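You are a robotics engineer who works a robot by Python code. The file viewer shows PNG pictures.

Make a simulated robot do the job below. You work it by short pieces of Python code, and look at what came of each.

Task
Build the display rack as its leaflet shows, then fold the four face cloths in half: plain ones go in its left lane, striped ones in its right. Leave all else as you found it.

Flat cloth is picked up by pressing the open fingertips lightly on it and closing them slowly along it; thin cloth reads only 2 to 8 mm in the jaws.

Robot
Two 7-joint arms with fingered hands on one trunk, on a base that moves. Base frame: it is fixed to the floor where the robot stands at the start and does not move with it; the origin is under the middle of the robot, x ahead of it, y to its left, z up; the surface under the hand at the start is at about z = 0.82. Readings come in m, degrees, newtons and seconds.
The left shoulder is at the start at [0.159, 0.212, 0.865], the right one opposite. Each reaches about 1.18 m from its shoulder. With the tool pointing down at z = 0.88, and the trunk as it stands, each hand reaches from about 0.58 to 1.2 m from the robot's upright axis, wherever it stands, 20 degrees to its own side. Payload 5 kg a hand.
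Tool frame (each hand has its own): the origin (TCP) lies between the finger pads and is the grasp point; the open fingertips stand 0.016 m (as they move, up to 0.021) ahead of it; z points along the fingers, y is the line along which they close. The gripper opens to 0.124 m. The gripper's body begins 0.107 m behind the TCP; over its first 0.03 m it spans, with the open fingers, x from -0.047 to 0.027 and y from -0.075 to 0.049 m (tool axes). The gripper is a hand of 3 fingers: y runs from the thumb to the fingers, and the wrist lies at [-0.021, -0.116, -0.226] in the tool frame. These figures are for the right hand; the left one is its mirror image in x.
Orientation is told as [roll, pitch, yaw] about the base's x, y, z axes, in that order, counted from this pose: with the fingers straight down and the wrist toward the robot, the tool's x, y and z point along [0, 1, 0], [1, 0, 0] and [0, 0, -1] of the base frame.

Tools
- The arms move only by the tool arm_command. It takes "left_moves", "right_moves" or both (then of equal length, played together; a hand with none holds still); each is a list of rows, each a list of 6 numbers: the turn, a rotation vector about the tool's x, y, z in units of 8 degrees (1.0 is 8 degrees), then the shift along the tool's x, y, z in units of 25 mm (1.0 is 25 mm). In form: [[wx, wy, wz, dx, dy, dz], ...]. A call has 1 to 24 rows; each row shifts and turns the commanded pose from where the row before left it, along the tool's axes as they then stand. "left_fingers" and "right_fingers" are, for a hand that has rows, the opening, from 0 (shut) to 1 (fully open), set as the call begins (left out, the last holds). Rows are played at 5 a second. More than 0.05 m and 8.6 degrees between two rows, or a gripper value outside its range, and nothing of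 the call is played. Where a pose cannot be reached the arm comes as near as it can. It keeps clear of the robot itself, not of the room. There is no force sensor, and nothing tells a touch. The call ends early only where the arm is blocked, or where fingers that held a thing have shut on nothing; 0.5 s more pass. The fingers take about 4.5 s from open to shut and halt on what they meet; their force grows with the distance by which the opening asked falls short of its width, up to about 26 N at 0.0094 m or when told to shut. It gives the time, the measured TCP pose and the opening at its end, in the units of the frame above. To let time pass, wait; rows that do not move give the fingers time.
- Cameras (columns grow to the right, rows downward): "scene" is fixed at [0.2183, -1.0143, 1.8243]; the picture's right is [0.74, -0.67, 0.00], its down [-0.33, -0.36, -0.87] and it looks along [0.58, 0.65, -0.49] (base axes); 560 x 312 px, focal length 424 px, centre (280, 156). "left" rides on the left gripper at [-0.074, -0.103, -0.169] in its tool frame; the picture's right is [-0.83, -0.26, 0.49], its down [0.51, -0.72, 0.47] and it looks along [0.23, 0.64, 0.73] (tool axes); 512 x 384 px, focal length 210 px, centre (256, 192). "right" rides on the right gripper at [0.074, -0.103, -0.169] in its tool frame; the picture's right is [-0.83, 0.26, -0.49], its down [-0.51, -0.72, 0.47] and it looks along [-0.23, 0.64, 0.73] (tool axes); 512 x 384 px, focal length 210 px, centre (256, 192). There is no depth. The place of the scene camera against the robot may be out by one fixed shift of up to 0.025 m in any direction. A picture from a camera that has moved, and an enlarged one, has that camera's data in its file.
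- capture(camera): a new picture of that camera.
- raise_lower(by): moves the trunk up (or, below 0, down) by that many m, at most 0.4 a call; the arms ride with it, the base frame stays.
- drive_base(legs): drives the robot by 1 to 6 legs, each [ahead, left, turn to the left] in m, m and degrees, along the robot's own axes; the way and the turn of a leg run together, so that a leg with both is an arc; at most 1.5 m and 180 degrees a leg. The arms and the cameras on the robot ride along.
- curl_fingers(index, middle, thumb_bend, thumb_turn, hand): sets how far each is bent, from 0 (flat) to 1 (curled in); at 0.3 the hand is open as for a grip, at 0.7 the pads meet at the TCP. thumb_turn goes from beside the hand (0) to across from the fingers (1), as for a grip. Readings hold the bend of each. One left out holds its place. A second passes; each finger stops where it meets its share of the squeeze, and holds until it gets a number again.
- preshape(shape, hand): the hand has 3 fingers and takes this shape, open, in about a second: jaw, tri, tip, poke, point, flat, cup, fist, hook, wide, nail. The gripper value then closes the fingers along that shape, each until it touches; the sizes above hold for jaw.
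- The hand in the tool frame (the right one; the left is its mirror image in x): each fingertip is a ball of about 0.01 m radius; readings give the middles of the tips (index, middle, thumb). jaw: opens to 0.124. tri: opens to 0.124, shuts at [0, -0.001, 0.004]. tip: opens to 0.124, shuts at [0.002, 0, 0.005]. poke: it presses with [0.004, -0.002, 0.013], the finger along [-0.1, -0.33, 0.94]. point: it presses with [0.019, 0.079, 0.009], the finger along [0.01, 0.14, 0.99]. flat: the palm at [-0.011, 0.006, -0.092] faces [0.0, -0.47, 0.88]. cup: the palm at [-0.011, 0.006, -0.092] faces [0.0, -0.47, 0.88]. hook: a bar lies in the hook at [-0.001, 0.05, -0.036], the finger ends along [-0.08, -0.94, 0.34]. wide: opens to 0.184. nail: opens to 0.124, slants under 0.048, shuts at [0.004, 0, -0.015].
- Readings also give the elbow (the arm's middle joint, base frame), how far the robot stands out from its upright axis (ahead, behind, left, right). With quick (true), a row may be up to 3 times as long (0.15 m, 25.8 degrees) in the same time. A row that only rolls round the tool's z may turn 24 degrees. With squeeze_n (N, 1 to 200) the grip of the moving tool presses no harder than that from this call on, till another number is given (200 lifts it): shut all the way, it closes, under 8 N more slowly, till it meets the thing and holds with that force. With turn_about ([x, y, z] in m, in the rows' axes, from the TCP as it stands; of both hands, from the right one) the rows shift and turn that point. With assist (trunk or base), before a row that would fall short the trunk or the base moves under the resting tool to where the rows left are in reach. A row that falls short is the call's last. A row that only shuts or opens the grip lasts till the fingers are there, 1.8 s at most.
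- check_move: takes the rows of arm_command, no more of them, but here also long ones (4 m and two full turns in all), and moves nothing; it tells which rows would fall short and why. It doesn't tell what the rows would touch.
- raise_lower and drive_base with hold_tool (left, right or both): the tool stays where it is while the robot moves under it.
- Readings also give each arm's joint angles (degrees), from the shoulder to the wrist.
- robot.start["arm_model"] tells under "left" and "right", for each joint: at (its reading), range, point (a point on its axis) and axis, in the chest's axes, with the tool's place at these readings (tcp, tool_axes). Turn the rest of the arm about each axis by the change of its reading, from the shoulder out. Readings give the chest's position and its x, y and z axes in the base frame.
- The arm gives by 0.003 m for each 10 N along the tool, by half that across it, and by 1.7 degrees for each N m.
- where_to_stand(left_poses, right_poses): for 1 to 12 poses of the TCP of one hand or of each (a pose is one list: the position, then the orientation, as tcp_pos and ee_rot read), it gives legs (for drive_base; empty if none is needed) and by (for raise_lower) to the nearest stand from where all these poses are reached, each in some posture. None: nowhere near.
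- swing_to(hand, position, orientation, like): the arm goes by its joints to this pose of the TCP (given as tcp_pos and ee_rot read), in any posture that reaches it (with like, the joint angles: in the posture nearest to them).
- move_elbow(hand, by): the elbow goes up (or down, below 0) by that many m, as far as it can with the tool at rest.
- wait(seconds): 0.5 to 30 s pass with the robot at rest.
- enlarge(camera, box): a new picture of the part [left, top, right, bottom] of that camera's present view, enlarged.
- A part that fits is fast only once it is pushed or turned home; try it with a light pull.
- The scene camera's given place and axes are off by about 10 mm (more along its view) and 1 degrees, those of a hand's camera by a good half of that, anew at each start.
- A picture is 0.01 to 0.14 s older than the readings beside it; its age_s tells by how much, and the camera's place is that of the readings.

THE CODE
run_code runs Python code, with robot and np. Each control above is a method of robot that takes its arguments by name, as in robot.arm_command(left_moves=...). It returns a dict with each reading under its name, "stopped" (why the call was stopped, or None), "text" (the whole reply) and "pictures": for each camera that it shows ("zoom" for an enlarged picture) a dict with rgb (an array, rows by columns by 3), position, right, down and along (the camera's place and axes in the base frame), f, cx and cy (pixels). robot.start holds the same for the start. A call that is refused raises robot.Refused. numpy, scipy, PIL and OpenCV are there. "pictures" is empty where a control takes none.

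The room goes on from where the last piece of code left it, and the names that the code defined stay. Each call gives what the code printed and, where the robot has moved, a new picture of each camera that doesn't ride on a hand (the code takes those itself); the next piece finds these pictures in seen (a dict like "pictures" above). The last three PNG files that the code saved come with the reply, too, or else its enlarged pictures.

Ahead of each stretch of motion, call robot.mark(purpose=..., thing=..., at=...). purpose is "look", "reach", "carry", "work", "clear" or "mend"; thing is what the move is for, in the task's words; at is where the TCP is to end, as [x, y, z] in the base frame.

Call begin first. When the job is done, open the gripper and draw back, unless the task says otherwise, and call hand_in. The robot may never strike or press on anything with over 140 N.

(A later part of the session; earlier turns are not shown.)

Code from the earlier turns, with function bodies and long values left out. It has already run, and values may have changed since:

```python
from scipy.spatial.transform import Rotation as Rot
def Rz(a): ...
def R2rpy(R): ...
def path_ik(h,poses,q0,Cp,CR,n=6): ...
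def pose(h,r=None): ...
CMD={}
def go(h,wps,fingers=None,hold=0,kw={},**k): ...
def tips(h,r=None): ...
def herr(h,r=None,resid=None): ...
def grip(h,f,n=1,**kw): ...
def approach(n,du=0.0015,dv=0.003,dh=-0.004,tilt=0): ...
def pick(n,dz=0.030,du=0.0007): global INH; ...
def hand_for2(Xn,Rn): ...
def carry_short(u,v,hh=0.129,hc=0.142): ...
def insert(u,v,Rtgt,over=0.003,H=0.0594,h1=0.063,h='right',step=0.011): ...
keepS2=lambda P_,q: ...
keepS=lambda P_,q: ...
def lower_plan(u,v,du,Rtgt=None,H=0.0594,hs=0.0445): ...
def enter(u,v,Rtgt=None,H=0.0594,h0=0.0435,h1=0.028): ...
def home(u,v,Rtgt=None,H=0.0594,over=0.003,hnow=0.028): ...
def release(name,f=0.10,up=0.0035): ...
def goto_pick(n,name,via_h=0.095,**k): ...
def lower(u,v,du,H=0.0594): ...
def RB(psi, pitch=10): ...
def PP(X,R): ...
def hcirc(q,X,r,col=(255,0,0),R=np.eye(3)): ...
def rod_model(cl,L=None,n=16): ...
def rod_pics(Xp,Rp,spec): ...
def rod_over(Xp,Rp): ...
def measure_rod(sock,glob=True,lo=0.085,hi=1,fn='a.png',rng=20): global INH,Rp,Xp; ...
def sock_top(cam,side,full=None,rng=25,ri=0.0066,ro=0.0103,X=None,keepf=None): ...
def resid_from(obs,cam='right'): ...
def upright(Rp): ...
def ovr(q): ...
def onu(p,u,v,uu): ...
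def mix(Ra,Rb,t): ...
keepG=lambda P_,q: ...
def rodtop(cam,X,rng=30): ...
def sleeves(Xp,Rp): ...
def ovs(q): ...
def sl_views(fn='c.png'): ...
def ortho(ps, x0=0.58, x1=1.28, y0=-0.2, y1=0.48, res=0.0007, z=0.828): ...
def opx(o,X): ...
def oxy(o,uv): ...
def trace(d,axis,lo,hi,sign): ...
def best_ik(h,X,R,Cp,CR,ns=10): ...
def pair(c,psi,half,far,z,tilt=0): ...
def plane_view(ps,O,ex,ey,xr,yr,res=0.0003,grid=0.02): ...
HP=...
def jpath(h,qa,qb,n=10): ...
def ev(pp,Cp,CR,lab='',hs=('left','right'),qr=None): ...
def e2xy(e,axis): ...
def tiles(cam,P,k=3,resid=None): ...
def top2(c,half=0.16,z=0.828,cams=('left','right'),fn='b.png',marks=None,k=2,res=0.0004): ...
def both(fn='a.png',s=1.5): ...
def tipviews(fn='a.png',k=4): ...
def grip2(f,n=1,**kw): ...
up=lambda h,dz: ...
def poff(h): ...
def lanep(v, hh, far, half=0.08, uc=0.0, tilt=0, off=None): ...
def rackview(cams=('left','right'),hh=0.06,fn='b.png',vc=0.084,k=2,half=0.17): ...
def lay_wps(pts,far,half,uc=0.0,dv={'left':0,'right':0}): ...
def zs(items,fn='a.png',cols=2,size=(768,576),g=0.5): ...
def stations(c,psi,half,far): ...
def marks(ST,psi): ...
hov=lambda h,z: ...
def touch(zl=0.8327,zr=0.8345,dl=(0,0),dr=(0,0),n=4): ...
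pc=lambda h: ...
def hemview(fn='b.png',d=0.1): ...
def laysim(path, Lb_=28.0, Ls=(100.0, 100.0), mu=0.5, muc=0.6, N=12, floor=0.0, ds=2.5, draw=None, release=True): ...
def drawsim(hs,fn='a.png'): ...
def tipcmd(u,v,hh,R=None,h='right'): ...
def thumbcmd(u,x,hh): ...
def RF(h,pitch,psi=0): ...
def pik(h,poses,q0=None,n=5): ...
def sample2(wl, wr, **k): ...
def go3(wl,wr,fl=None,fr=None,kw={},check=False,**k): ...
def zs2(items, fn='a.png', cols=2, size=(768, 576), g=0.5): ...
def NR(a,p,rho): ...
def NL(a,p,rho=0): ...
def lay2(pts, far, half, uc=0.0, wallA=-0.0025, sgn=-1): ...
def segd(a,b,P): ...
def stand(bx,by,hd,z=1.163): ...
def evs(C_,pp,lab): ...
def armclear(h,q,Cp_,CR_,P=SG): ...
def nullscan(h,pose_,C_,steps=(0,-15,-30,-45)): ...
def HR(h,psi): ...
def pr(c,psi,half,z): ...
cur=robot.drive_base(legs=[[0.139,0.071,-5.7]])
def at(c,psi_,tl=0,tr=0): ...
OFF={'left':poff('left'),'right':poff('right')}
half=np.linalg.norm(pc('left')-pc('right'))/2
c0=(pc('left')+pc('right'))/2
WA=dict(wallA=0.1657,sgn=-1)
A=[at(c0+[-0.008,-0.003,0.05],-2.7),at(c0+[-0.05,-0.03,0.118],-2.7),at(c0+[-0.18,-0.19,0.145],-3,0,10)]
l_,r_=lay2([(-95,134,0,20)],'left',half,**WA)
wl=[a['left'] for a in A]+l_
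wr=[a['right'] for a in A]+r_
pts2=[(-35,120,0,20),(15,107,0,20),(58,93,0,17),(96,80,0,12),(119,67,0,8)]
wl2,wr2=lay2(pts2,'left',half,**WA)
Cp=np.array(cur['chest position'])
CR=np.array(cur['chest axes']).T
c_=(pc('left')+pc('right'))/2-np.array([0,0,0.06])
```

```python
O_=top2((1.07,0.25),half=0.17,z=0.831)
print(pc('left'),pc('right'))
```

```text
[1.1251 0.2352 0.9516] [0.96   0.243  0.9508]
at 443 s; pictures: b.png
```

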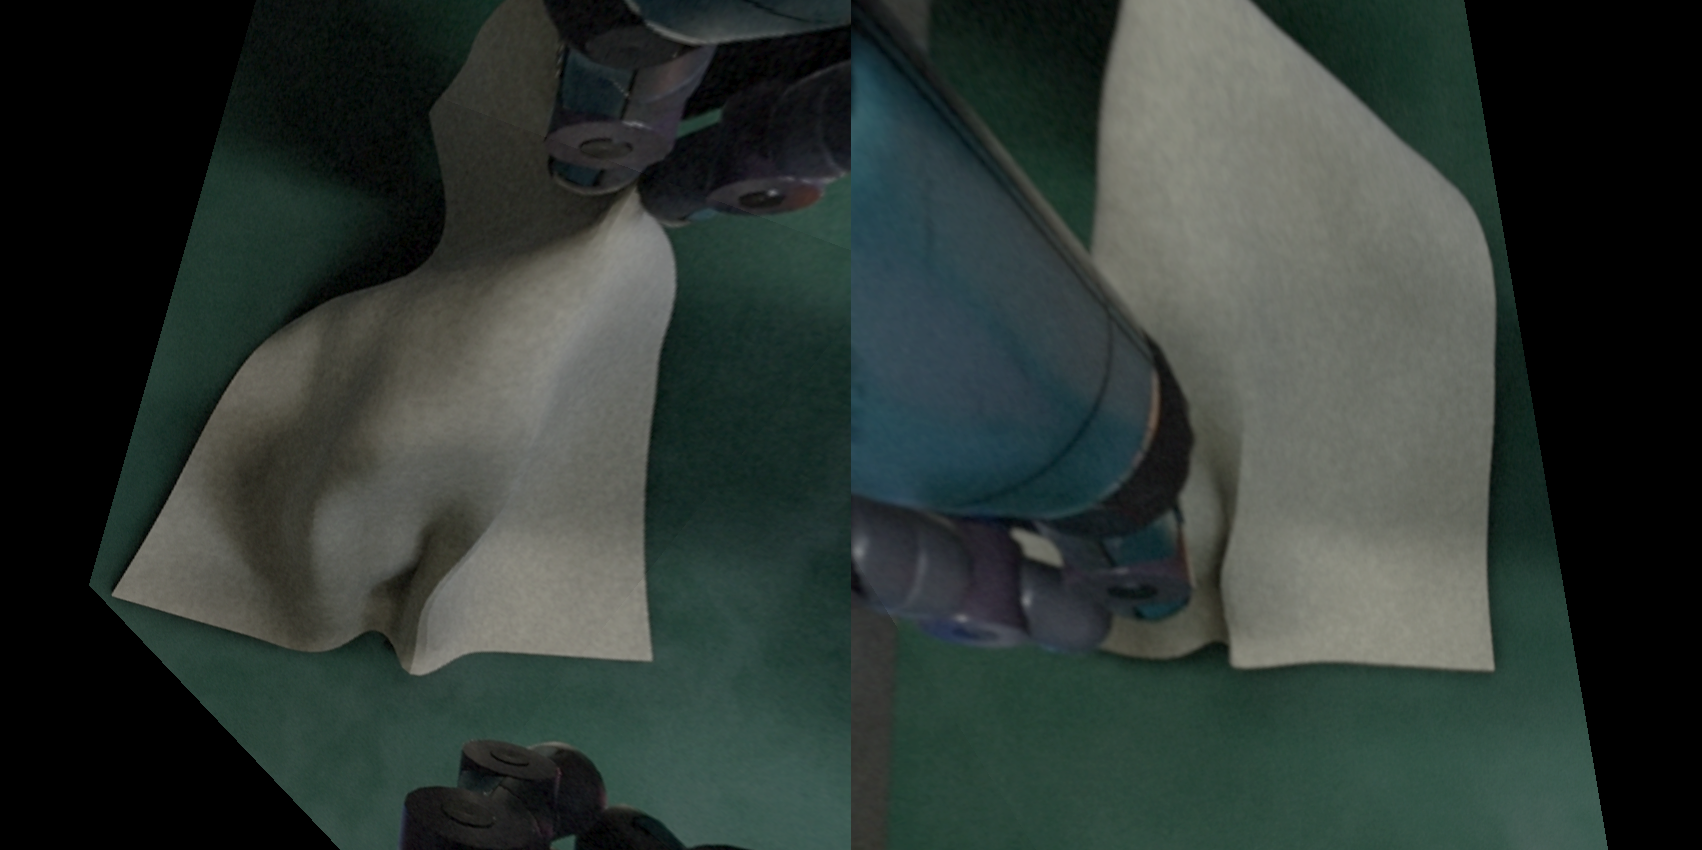

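```python
robot.mark(purpose='mend',thing='cream plain face cloth',at=[1.19,0.24,0.86])
def one(h,X,psi_):
    R=HR(h,psi_); return (np.array(X)-R@OFF[h]-herr(h)[1][:3],R)
wl=[one('left',[1.165,0.245,0.91],-4),one('left',[1.192,0.25,0.856],-5)]
wr=[(np.array([0.99,0.258,0.935]),HR('right',-4)),(np.array([1.015,0.266,0.90]),HR('right',-5))]
go3(wl,wr,check=True,step=0.018)
go3(wl,wr,fr=0.42,step=0.018)
tp={h:tips(h)+herr(h)[1][:3] for h in('right',)}; print(tp)
O_=top2((1.094,0.262),half=0.17,z=0.831,marks=[np.r_[t[:2],0.831] for h in tp for t in tp[h]])
zs([('left',np.array([1.04,0.265,0.84]),2.2),('right',np.array([1.0,0.265,0.84]),2)],'a.png',g=0.6)
```

```text
9 every row is in reach
left fingertips at the last pose, as now bent (base frame): [[1.183, 0.243, 0.855], [1.206, 0.243, 0.857], [1.193, 0.26, 0.856]]
right fingertips at the last pose, as now bent (base frame): [[1.008, 0.274, 0.894], [1.032, 0.271, 0.894], [1.015, 0.258, 0.895]]
t=445.2 left [1.1912 0.2413 0.8593] [-0.1, -0.7, -95.0] gap 0.0 off [ 0.3338  0.4619 -0.2533] mm [ 0.1  0.1 -0. ] q [117.8, 46.6, -89.9, 55.7, 126.3, -76.8, -80.4] elbz 1.1211
t=445.2 right [1.016  0.2673 0.8993] [0.2, -0.7, 85.0] gap 0.051 off [ 1.   1.3 -0.7] mm [-0.1  0.2  0. ] q [122.2, -2.7, -92.8, 69.7, -71.2, 53.5, 149.3] elbz 1.1448
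{'right': array([[1.0103, 0.3045, 0.8972],
       [1.0346, 0.302 , 0.8964],
       [1.0132, 0.2301, 0.8965]])}
at 445 s; pictures: scene, b.png, a.png
```

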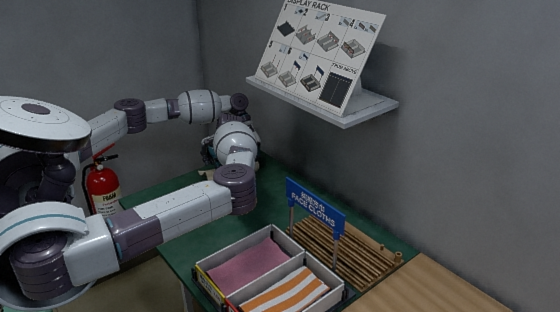

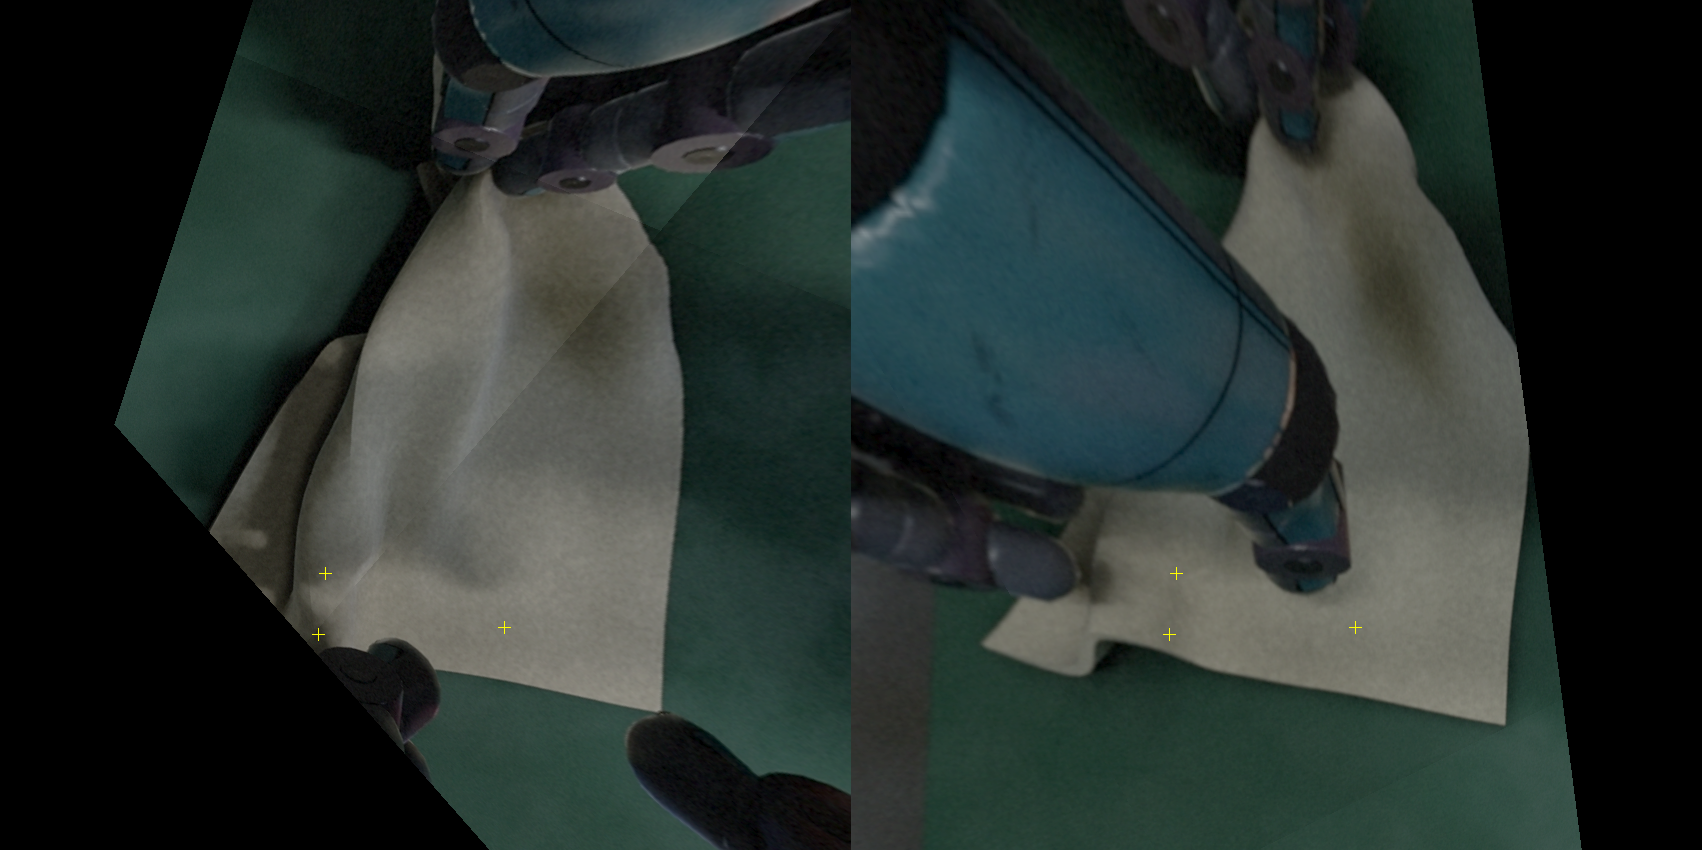

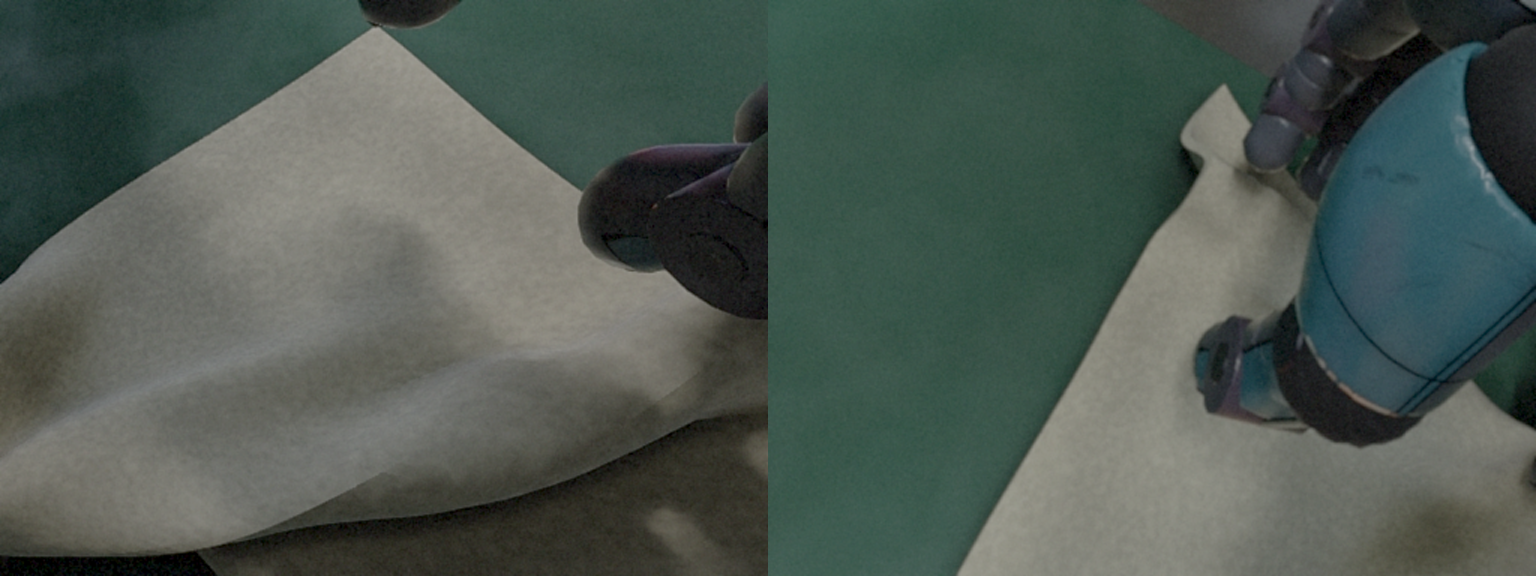

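```python
RRr=HR('right',-7)
go('right',[(np.array([1.024,0.248,0.862]),RRr),(np.array([1.024,0.248,0.8355]),RRr)],fingers=0.33,step=0.014,blend=0.008)
print((pose('right')[0]-CMD['right'][0])[2]*1000)
go('right',[(np.array([1.020,0.216,0.8355]),RRr)],step=0.009)
go('right',[(np.array([1.022,0.222,0.86]),RRr),(np.array([1.03,0.255,0.875]),RRr)],step=0.016,blend=0.01)
tp={h:tips(h)+herr(h)[1][:3] for h in('right',)}; print(tp)
O_=top2((1.094,0.262),half=0.17,z=0.831,marks=[np.r_[t[:2],0.831] for h in tp for t in tp[h]])
zs([('left',np.array([1.04,0.265,0.84]),2.2),('right',np.array([1.0,0.265,0.84]),2)],'a.png',g=0.6)
```

```text
t=447.0 right [1.025  0.249  0.8369] [0.2, -0.7, 83.2] gap 0.043 off [1.  1.  1.4] mm [-0.1  0.2  0.2] q [118.2, -1.4, -95.1, 69.1, -73.4, 50.1, 148.3] elbz 1.11
1.3999999999999568
t=448.4 right [1.0212 0.2186 0.8362] [0.1, -0.9, 83.3] gap 0.0343 off [1.2 2.6 0.7] mm [0.1 0.1 0.3] q [118.3, 2.4, -95.1, 72.9, -73.6, 49.8, 148.1] elbz 1.1109
t=449.8 right [1.0308 0.2554 0.875 ] [0.3, -0.6, 83.2] gap 0.0405 off [0.8 0.4 0. ] mm [-0.2  0.3  0.2] q [120.5, -2.3, -93.5, 68.0, -72.1, 52.5, 148.7] elbz 1.13
{'right': array([[1.0256, 0.2873, 0.8721],
       [1.0488, 0.2836, 0.8721],
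       [1.028 , 0.2251, 0.8736]])}
at 450 s; pictures: scene, b.png, a.png
```

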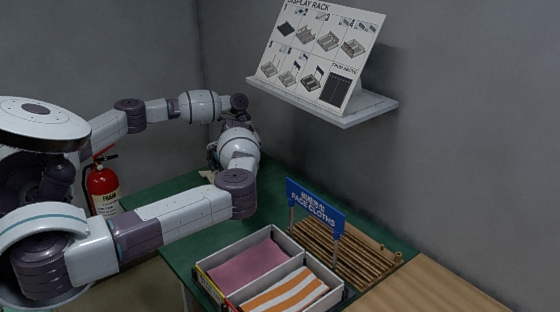

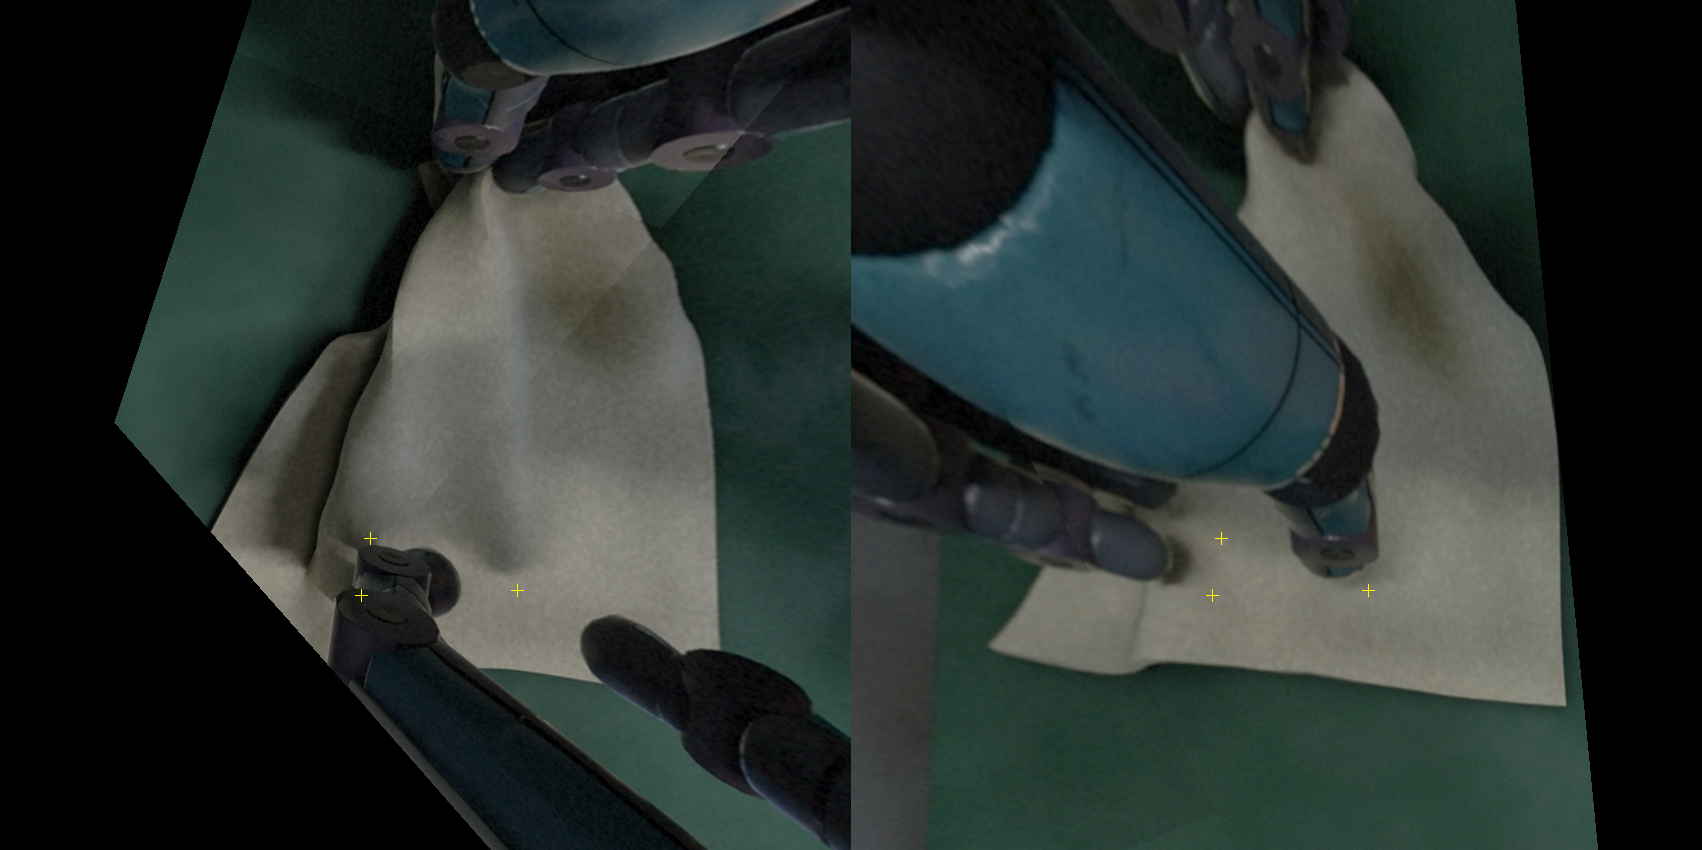

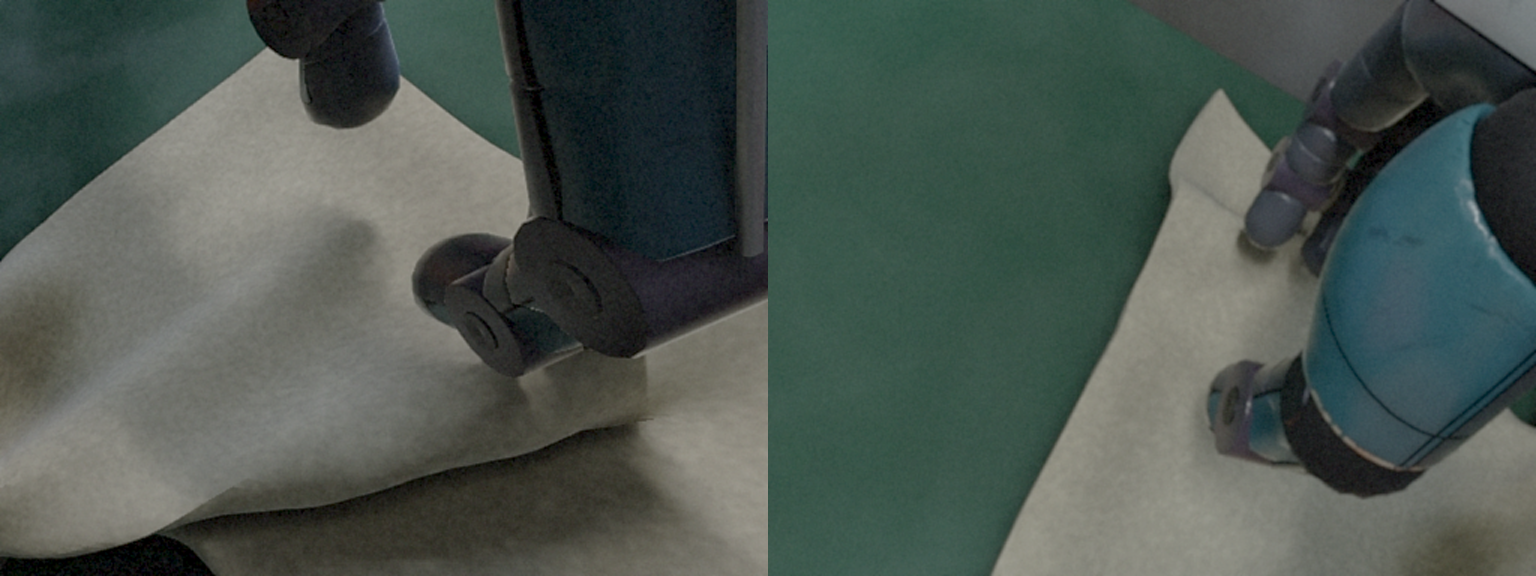

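```python
S_=np.array([1.264-566*0.0004,0.432-393*0.0004]); print(S_)
RRr=HR('right',-5)@Rot.from_euler('x',-1.0,degrees=True).as_matrix()
t=(np.array(cur['right_fingertips'])@RRr.T); mid=((t[0]+t[1])/2+t[2])/2
xy=S_-herr('right')[1][:2]-np.array([0.0009,0.0008])-np.array([0,mid[1]]); print(xy,mid)
go('right',[(np.r_[xy,0.858],RRr),(np.r_[xy,0.8342],RRr)],fingers=0.31,step=0.012,blend=0.006)
print((pose('right')[0]-CMD['right'][0])[2]*1000)
tp={h:tips(h)+herr(h)[1][:3] for h in('right',)}; print(tp)
O_=top2((1.094,0.262),half=0.17,z=0.831,marks=[np.r_[t[:2],0.831] for h in tp for t in tp[h]])
zs([('left',np.array([1.04,0.275,0.84]),3),('right',np.array([1.03,0.275,0.84]),2)],'a.png',g=0.6)
```

```text
[1.0376 0.2748]
[1.0364 0.274 ] [ 0.0016 -0.0004 -0.0042]
t=451.4 right [1.0381 0.2751 0.8384] [-0.2, -2.1, 84.9] gap 0.04 off [1.6665 1.0989 4.2   ] mm [ 0.3 -0.2 -0.1] q [116.9, -5.1, -93.3, 63.3, -72.0, 51.2, 143.5] elbz 1.1009
4.1999999999999815
{'right': array([[1.0336, 0.305 , 0.8364],
       [1.0561, 0.302 , 0.8373],
       [1.0358, 0.2459, 0.8362]])}
at 451 s; pictures: scene, b.png, a.png
```

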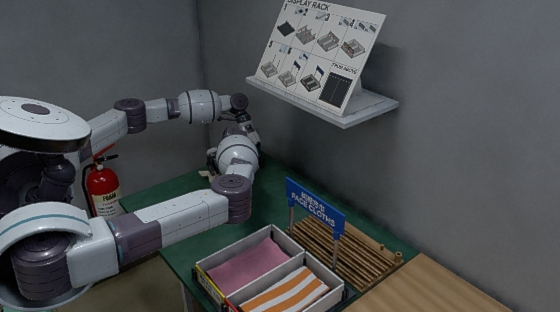

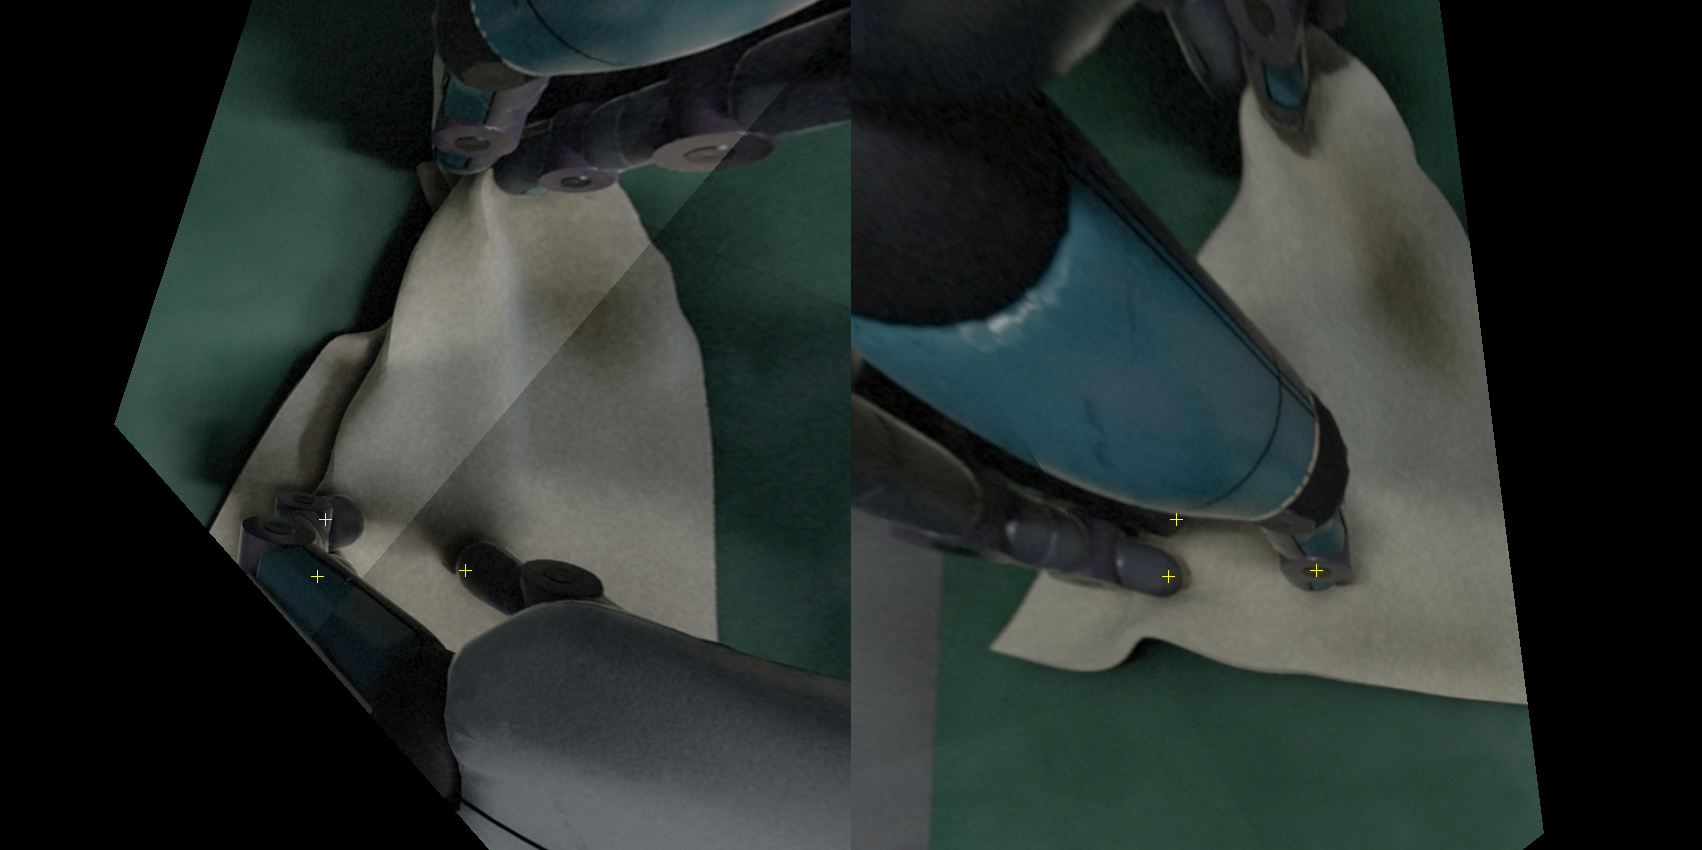

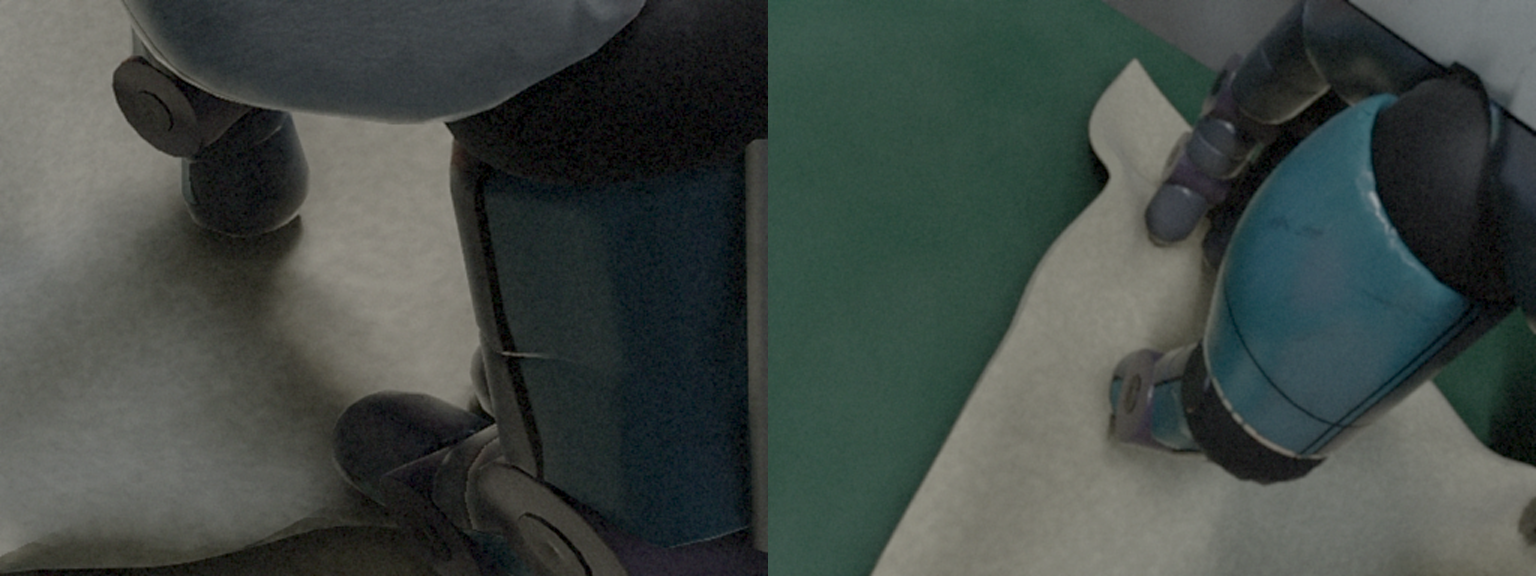

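```python
grip('right',0.0,n=2)
tp={h:tips(h)+herr(h)[1][:3] for h in('right',)}; print(tp)
O_=top2((1.094,0.262),half=0.17,z=0.831,marks=[np.r_[t[:2],0.831] for h in tp for t in tp[h]])
zs([('left',np.array([1.04,0.275,0.84]),3),('right',np.array([1.03,0.275,0.84]),2.5)],'a.png',g=0.6)
```

```text
t=454.4 right [1.0376 0.2756 0.8359] [0.0, -1.8, 85.0] gap 0.0 off [1.1665 1.5989 1.7   ] mm [-0.  0.  0.] q [116.9, -5.2, -93.4, 63.1, -72.0, 51.5, 143.4] elbz 1.1
[[0.0042, 0.0056, 0.0052], [-0.0162, 0.0045, 0.0038], [-0.0023, -0.0125, 0.0031]]
{'right': array([[1.0343, 0.2821, 0.833 ],
       [1.0545, 0.2792, 0.8343],
       [1.0392, 0.2634, 0.8345]])}
at 454 s; pictures: scene, b.png, a.png
```

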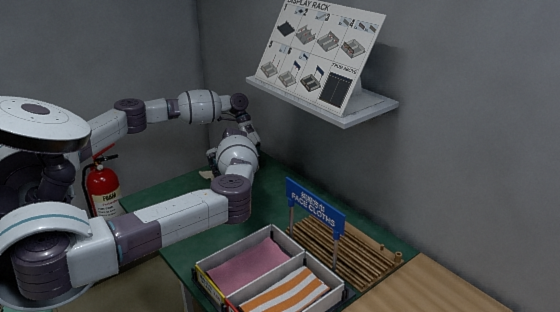

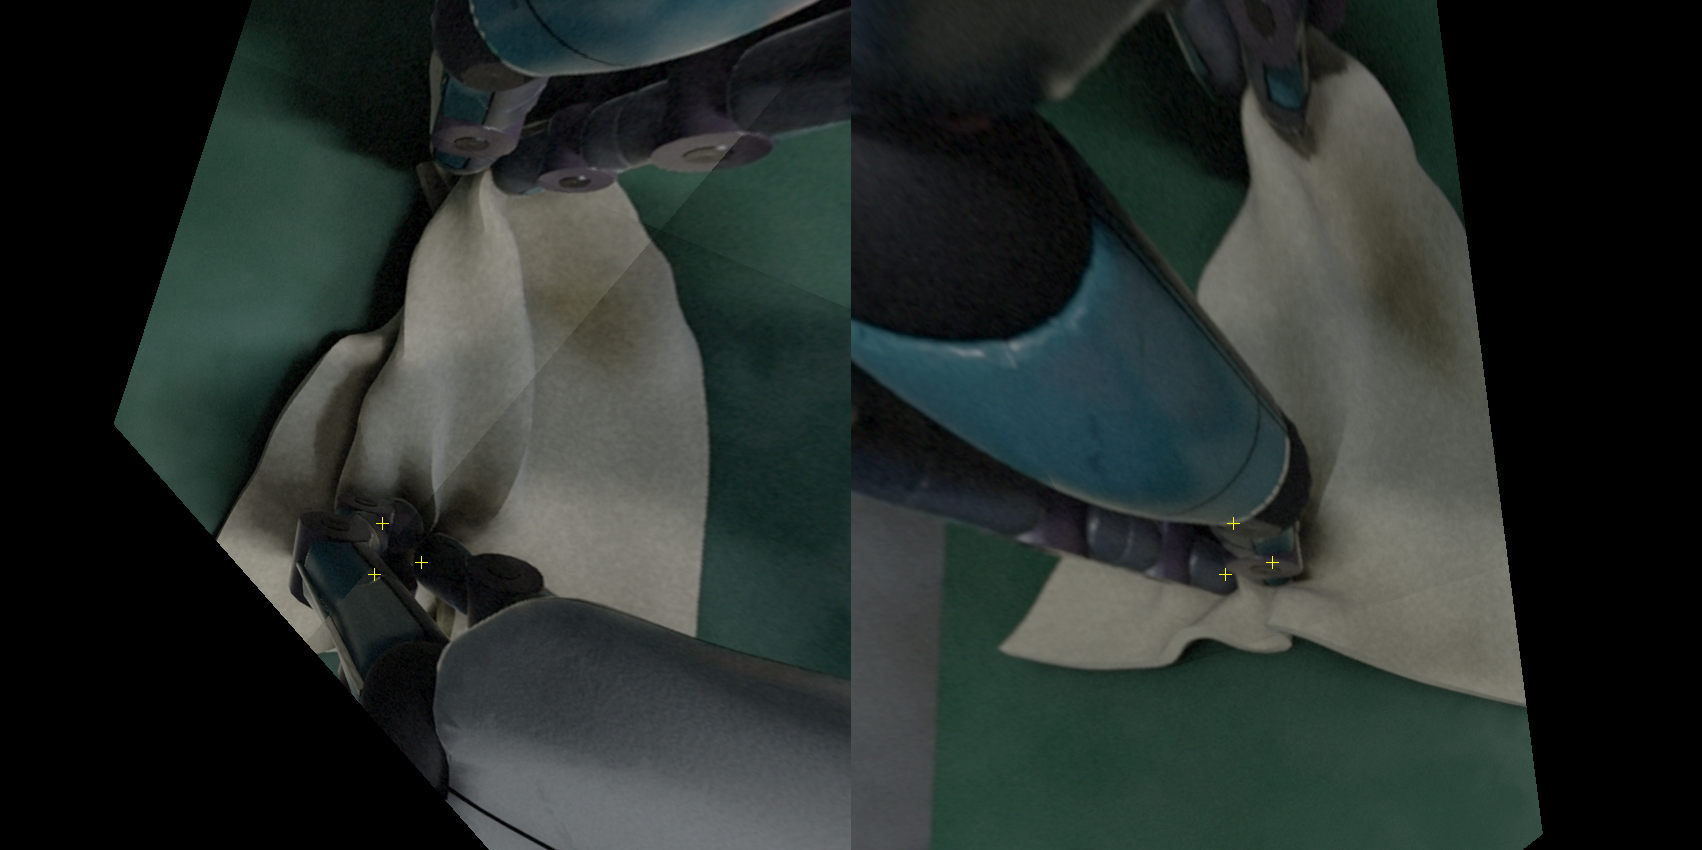

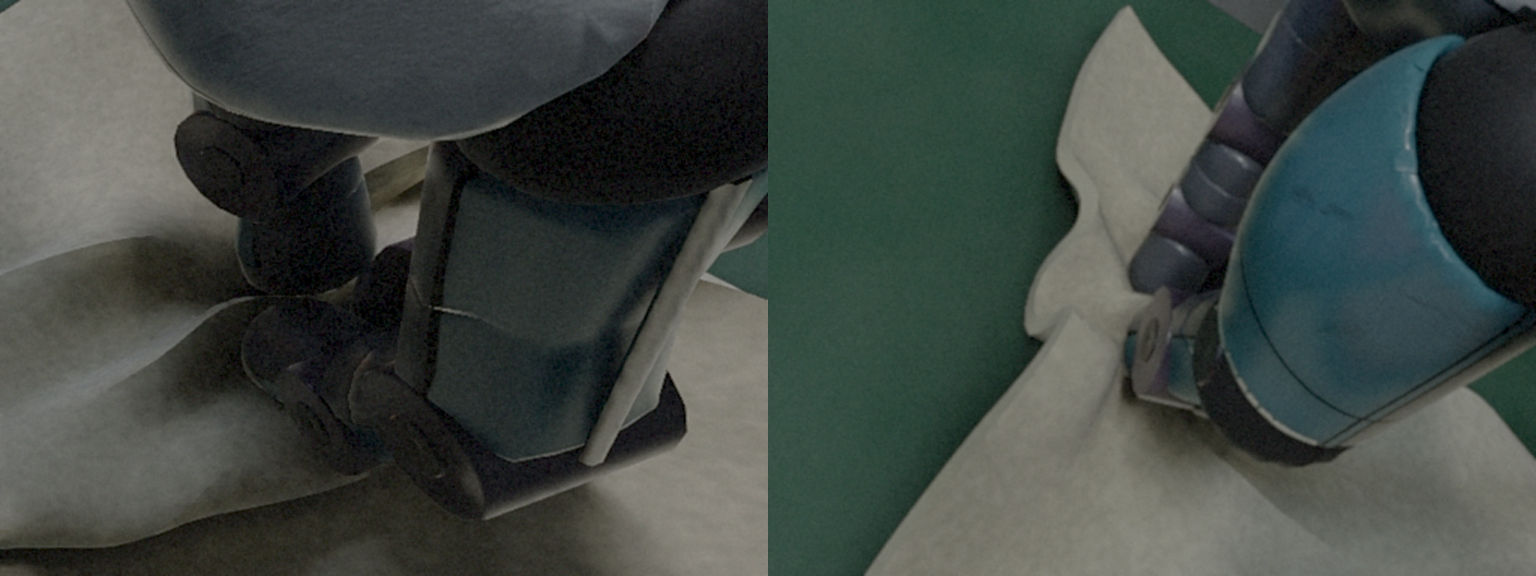

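```python
OFF['right']=poff('right'); print(OFF)
half=0.080; c0=(pc('left')+pc('right'))/2; print(c0)
robot.mark(purpose='carry',thing='cream plain face cloth',at=lay2([(116,49,0,4)],'left',half,**WA)[0][0][0].round(3).tolist())
A=[at([c0[0]-0.008,c0[1],0.89],-6),at([c0[0]-0.06,c0[1]-0.025,0.962],-3)]
go3([a['left'] for a in A],[a['right'] for a in A],step=0.022,blend=0.03)
print(cur['left_fingertips'],cur['right_fingertips'])
c_=(pc('left')+pc('right'))/2-np.array([0,0,0.06])
Q=zs2([('left',c_,1.5),('right',c_,1.5),('scene',c_,4),('right',pc('right'),3)],'a.png',g=0.55)
hemview()
```

```text
{'left': array([ 0.    , -0.0103,  0.004 ]), 'right': array([ 0.    , -0.0037,  0.004 ])}
[1.1152 0.2615 0.845 ]
t=456.9 left [1.1354 0.2235 0.9646] [-0.1, -0.8, -92.8] gap 0.0 off [ 1.1915  0.1955 -0.9379] mm [0.  0.1 0.2] q [126.1, 54.3, -90.9, 72.9, 125.5, -75.6, -66.4] elbz 1.17
t=456.9 right [0.9766 0.2448 0.963 ] [0.1, -0.6, 86.9] gap 0.0 off [ 1.478   0.8418 -0.9764] mm [-0.2  0.1 -0.1] q [127.0, 2.3, -91.4, 79.2, -69.6, 55.1, 153.4] elbz 1.1879
[[-0.0091, -0.0014, 0.0037], [0.014, -0.0028, 0.0024], [-0.0012, -0.0186, 0.0032]] [[0.0042, 0.0056, 0.0052], [-0.0144, 0.0049, 0.0037], [-0.0023, -0.0125, 0.0031]]
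at 460 s; pictures: scene, a.png, b.png
```

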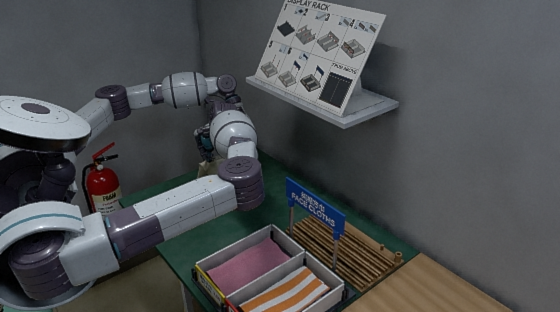

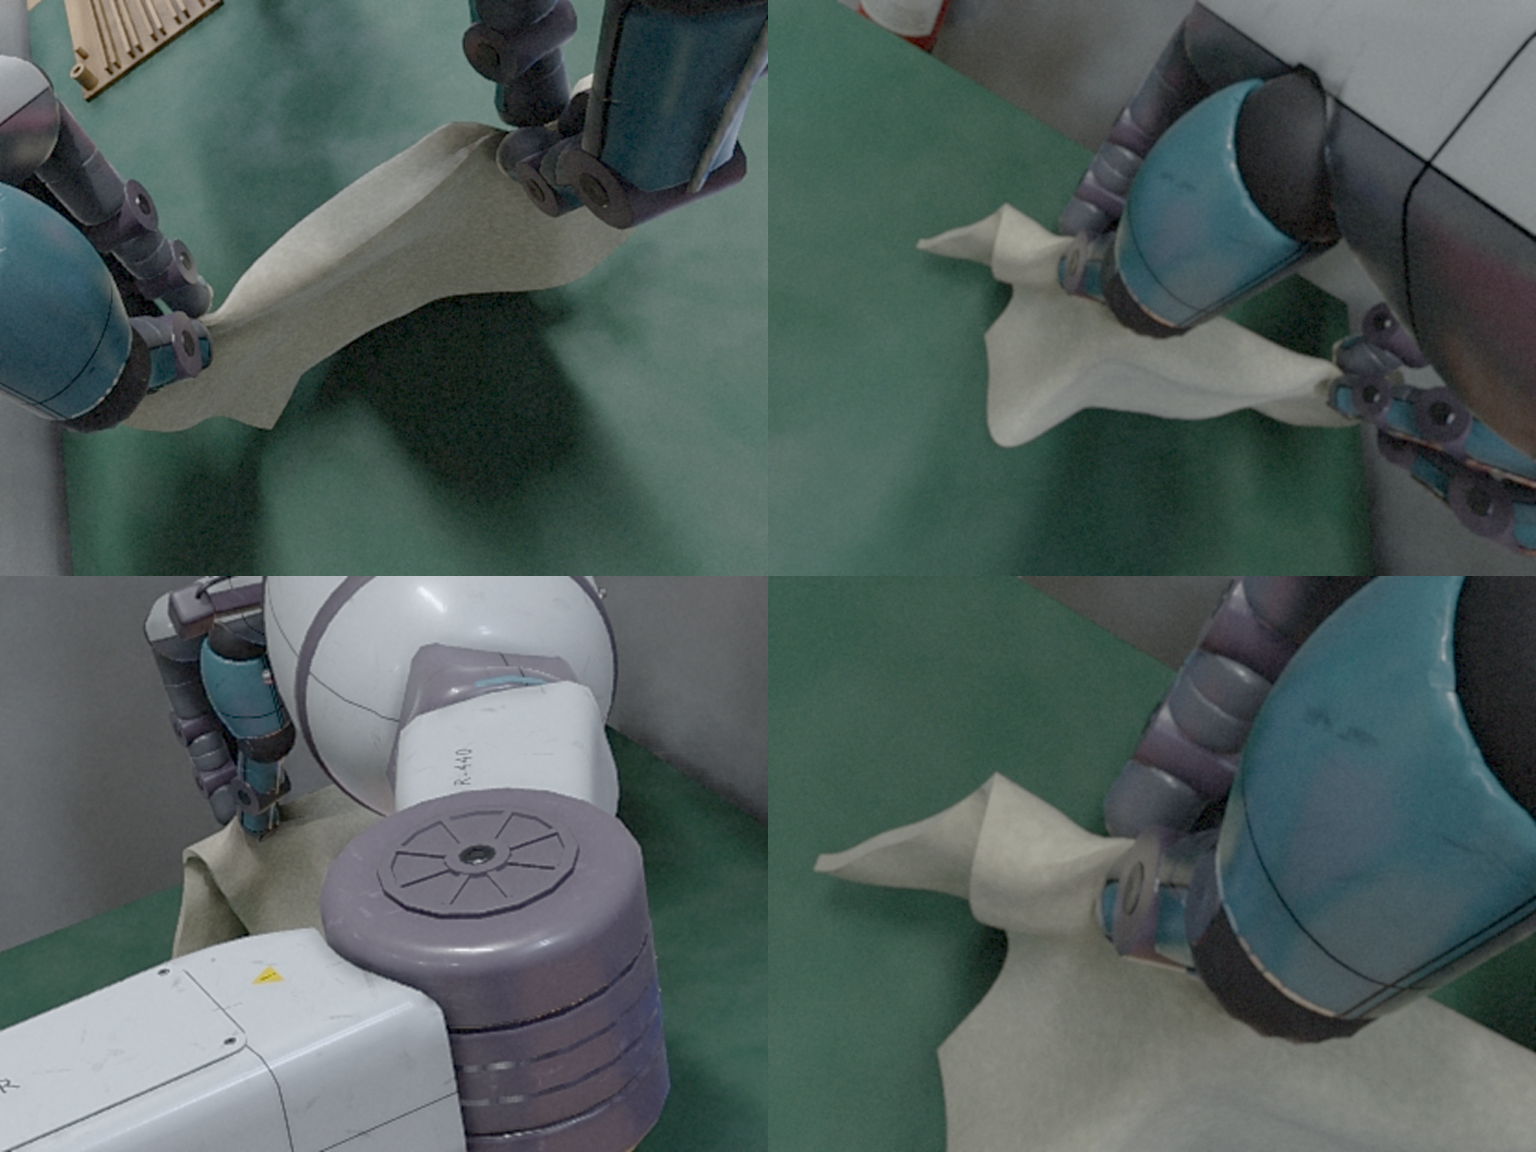

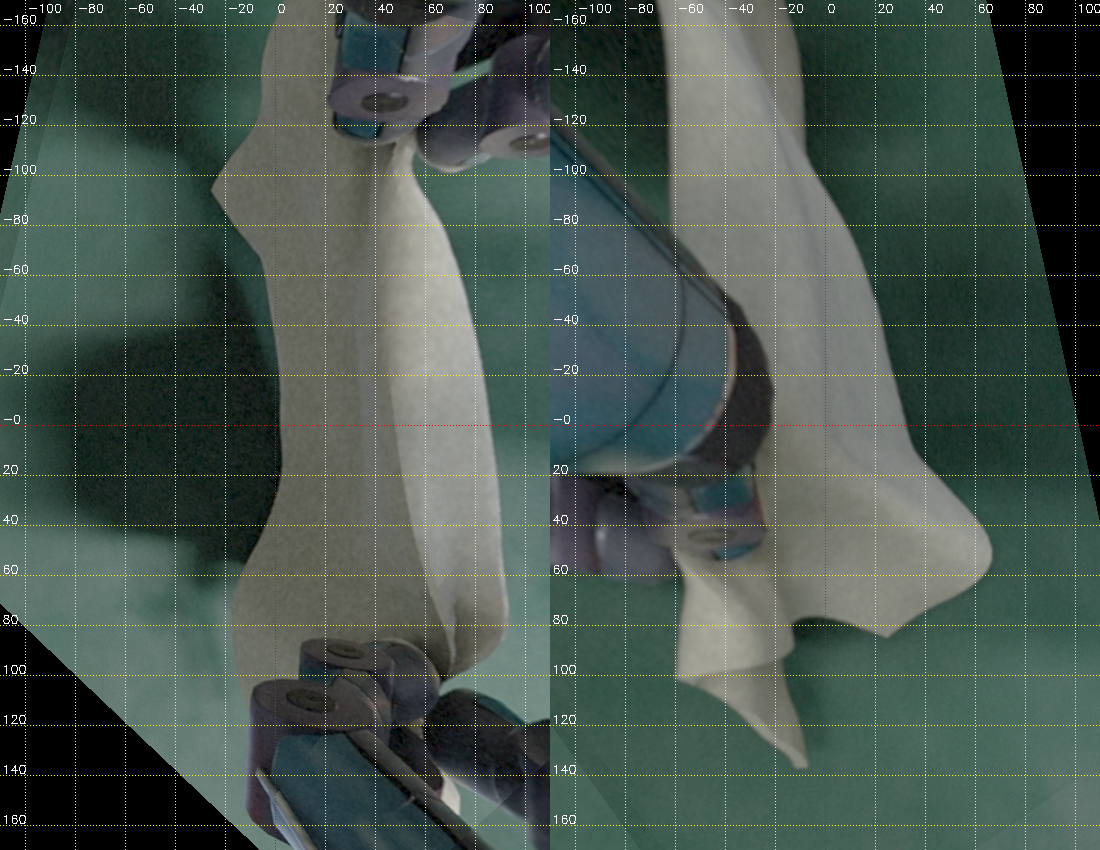

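```python
SD=0; half=0.082
LEAN={'left':6,'right':-10}; A=[at([0.905,0.075,0.978],-3,0,10)]
LEAN={'left':11,'right':-18}
l_,r_=lay2([(-100,136,0,20)],'left',half,**WA)
wl=[a['left'] for a in A]+l_; wr=[a['right'] for a in A]+r_
wl2,wr2=lay2(pts2,'left',half,**WA)
go3(wl+wl2,wr+wr2,check=True,step=0.03,blend=0.03)
Cp=np.array(cur['chest position']); CR=np.array(cur['chest axes']).T
for h,w_ in(('left',wl+wl2),('right',wr+wr2)):
    out=path_ik(h,[list(X)+list(R2rpy(R)) for X,R in w_],cur[h+'_joint angles'],Cp,CR,n=4)
    print(h,[(round(armclear(h,q,Cp,CR)*1000),round(mg.min()),int(mg.argmin()+1),round(err*1000)) for q,err,mg,el in out])
print(HP.shape, HP.min(0),HP.max(0))
```

```text
23 every row is in reach
left fingertips at the last pose, as now bent (base frame): [[0.877, -0.293, 0.901], [0.899, -0.292, 0.908], [0.886, -0.276, 0.904]]
right fingertips at the last pose, as now bent (base frame): [[0.719, -0.268, 0.904], [0.738, -0.269, 0.899], [0.725, -0.286, 0.901]]
left [(232, 37, 4, 0), (128, 25, 4, 0), (84, 28, 4, 0), (68, 32, 4, 0), (65, 35, 4, 0), (65, 39, 4, 0), (64, 41, 4, 0)]
right [(132, 30, 7, 0), (109, 23, 4, 0), (106, 24, 4, 0), (105, 26, 4, 0), (106, 28, 4, 0), (106, 29, 4, 0), (105, 30, 4, 0)]
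(7, 3) [-0.03  -0.103 -0.169] [0.074 0.09  0.015]
at 461 s; pictures: scene
```

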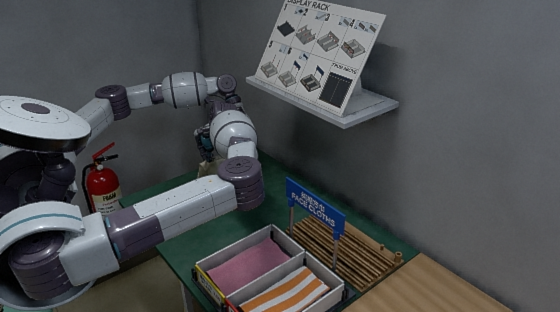

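```python
go3(wl,wr,step=0.03,blend=0.03)
cur=robot.wait(seconds=0.6)
c_=(pc('left')+pc('right'))/2-np.array([0,0,0.06])
Q=zs2([('left',c_,1.4),('right',c_,1.4),('scene',c_,4),('right',c_+np.array([-0.11,0,-0.01]),2.5)],'a.png',g=0.55)
hemview(d=0.105)
```

```text
t=464.3 left [ 0.8946 -0.0759  0.9764] [10.5, -0.9, -93.1] gap 0.0 off [-1.1995  1.0032  0.2918] mm [-0.1  0.5  0.1] q [133.6, 46.4, -96.8, 118.9, 94.0, -48.3, -11.8] elbz 1.216
t=464.3 right [ 0.7368 -0.0564  0.9762] [17.7, -20.7, 86.8] gap 0.0 off [1.8746 0.8318 0.3916] mm [-0.1 -0.4  0. ] q [110.4, 51.6, -78.3, 121.0, -47.1, 56.8, 139.8] elbz 1.0909
at 466 s; pictures: scene, a.png, b.png
```

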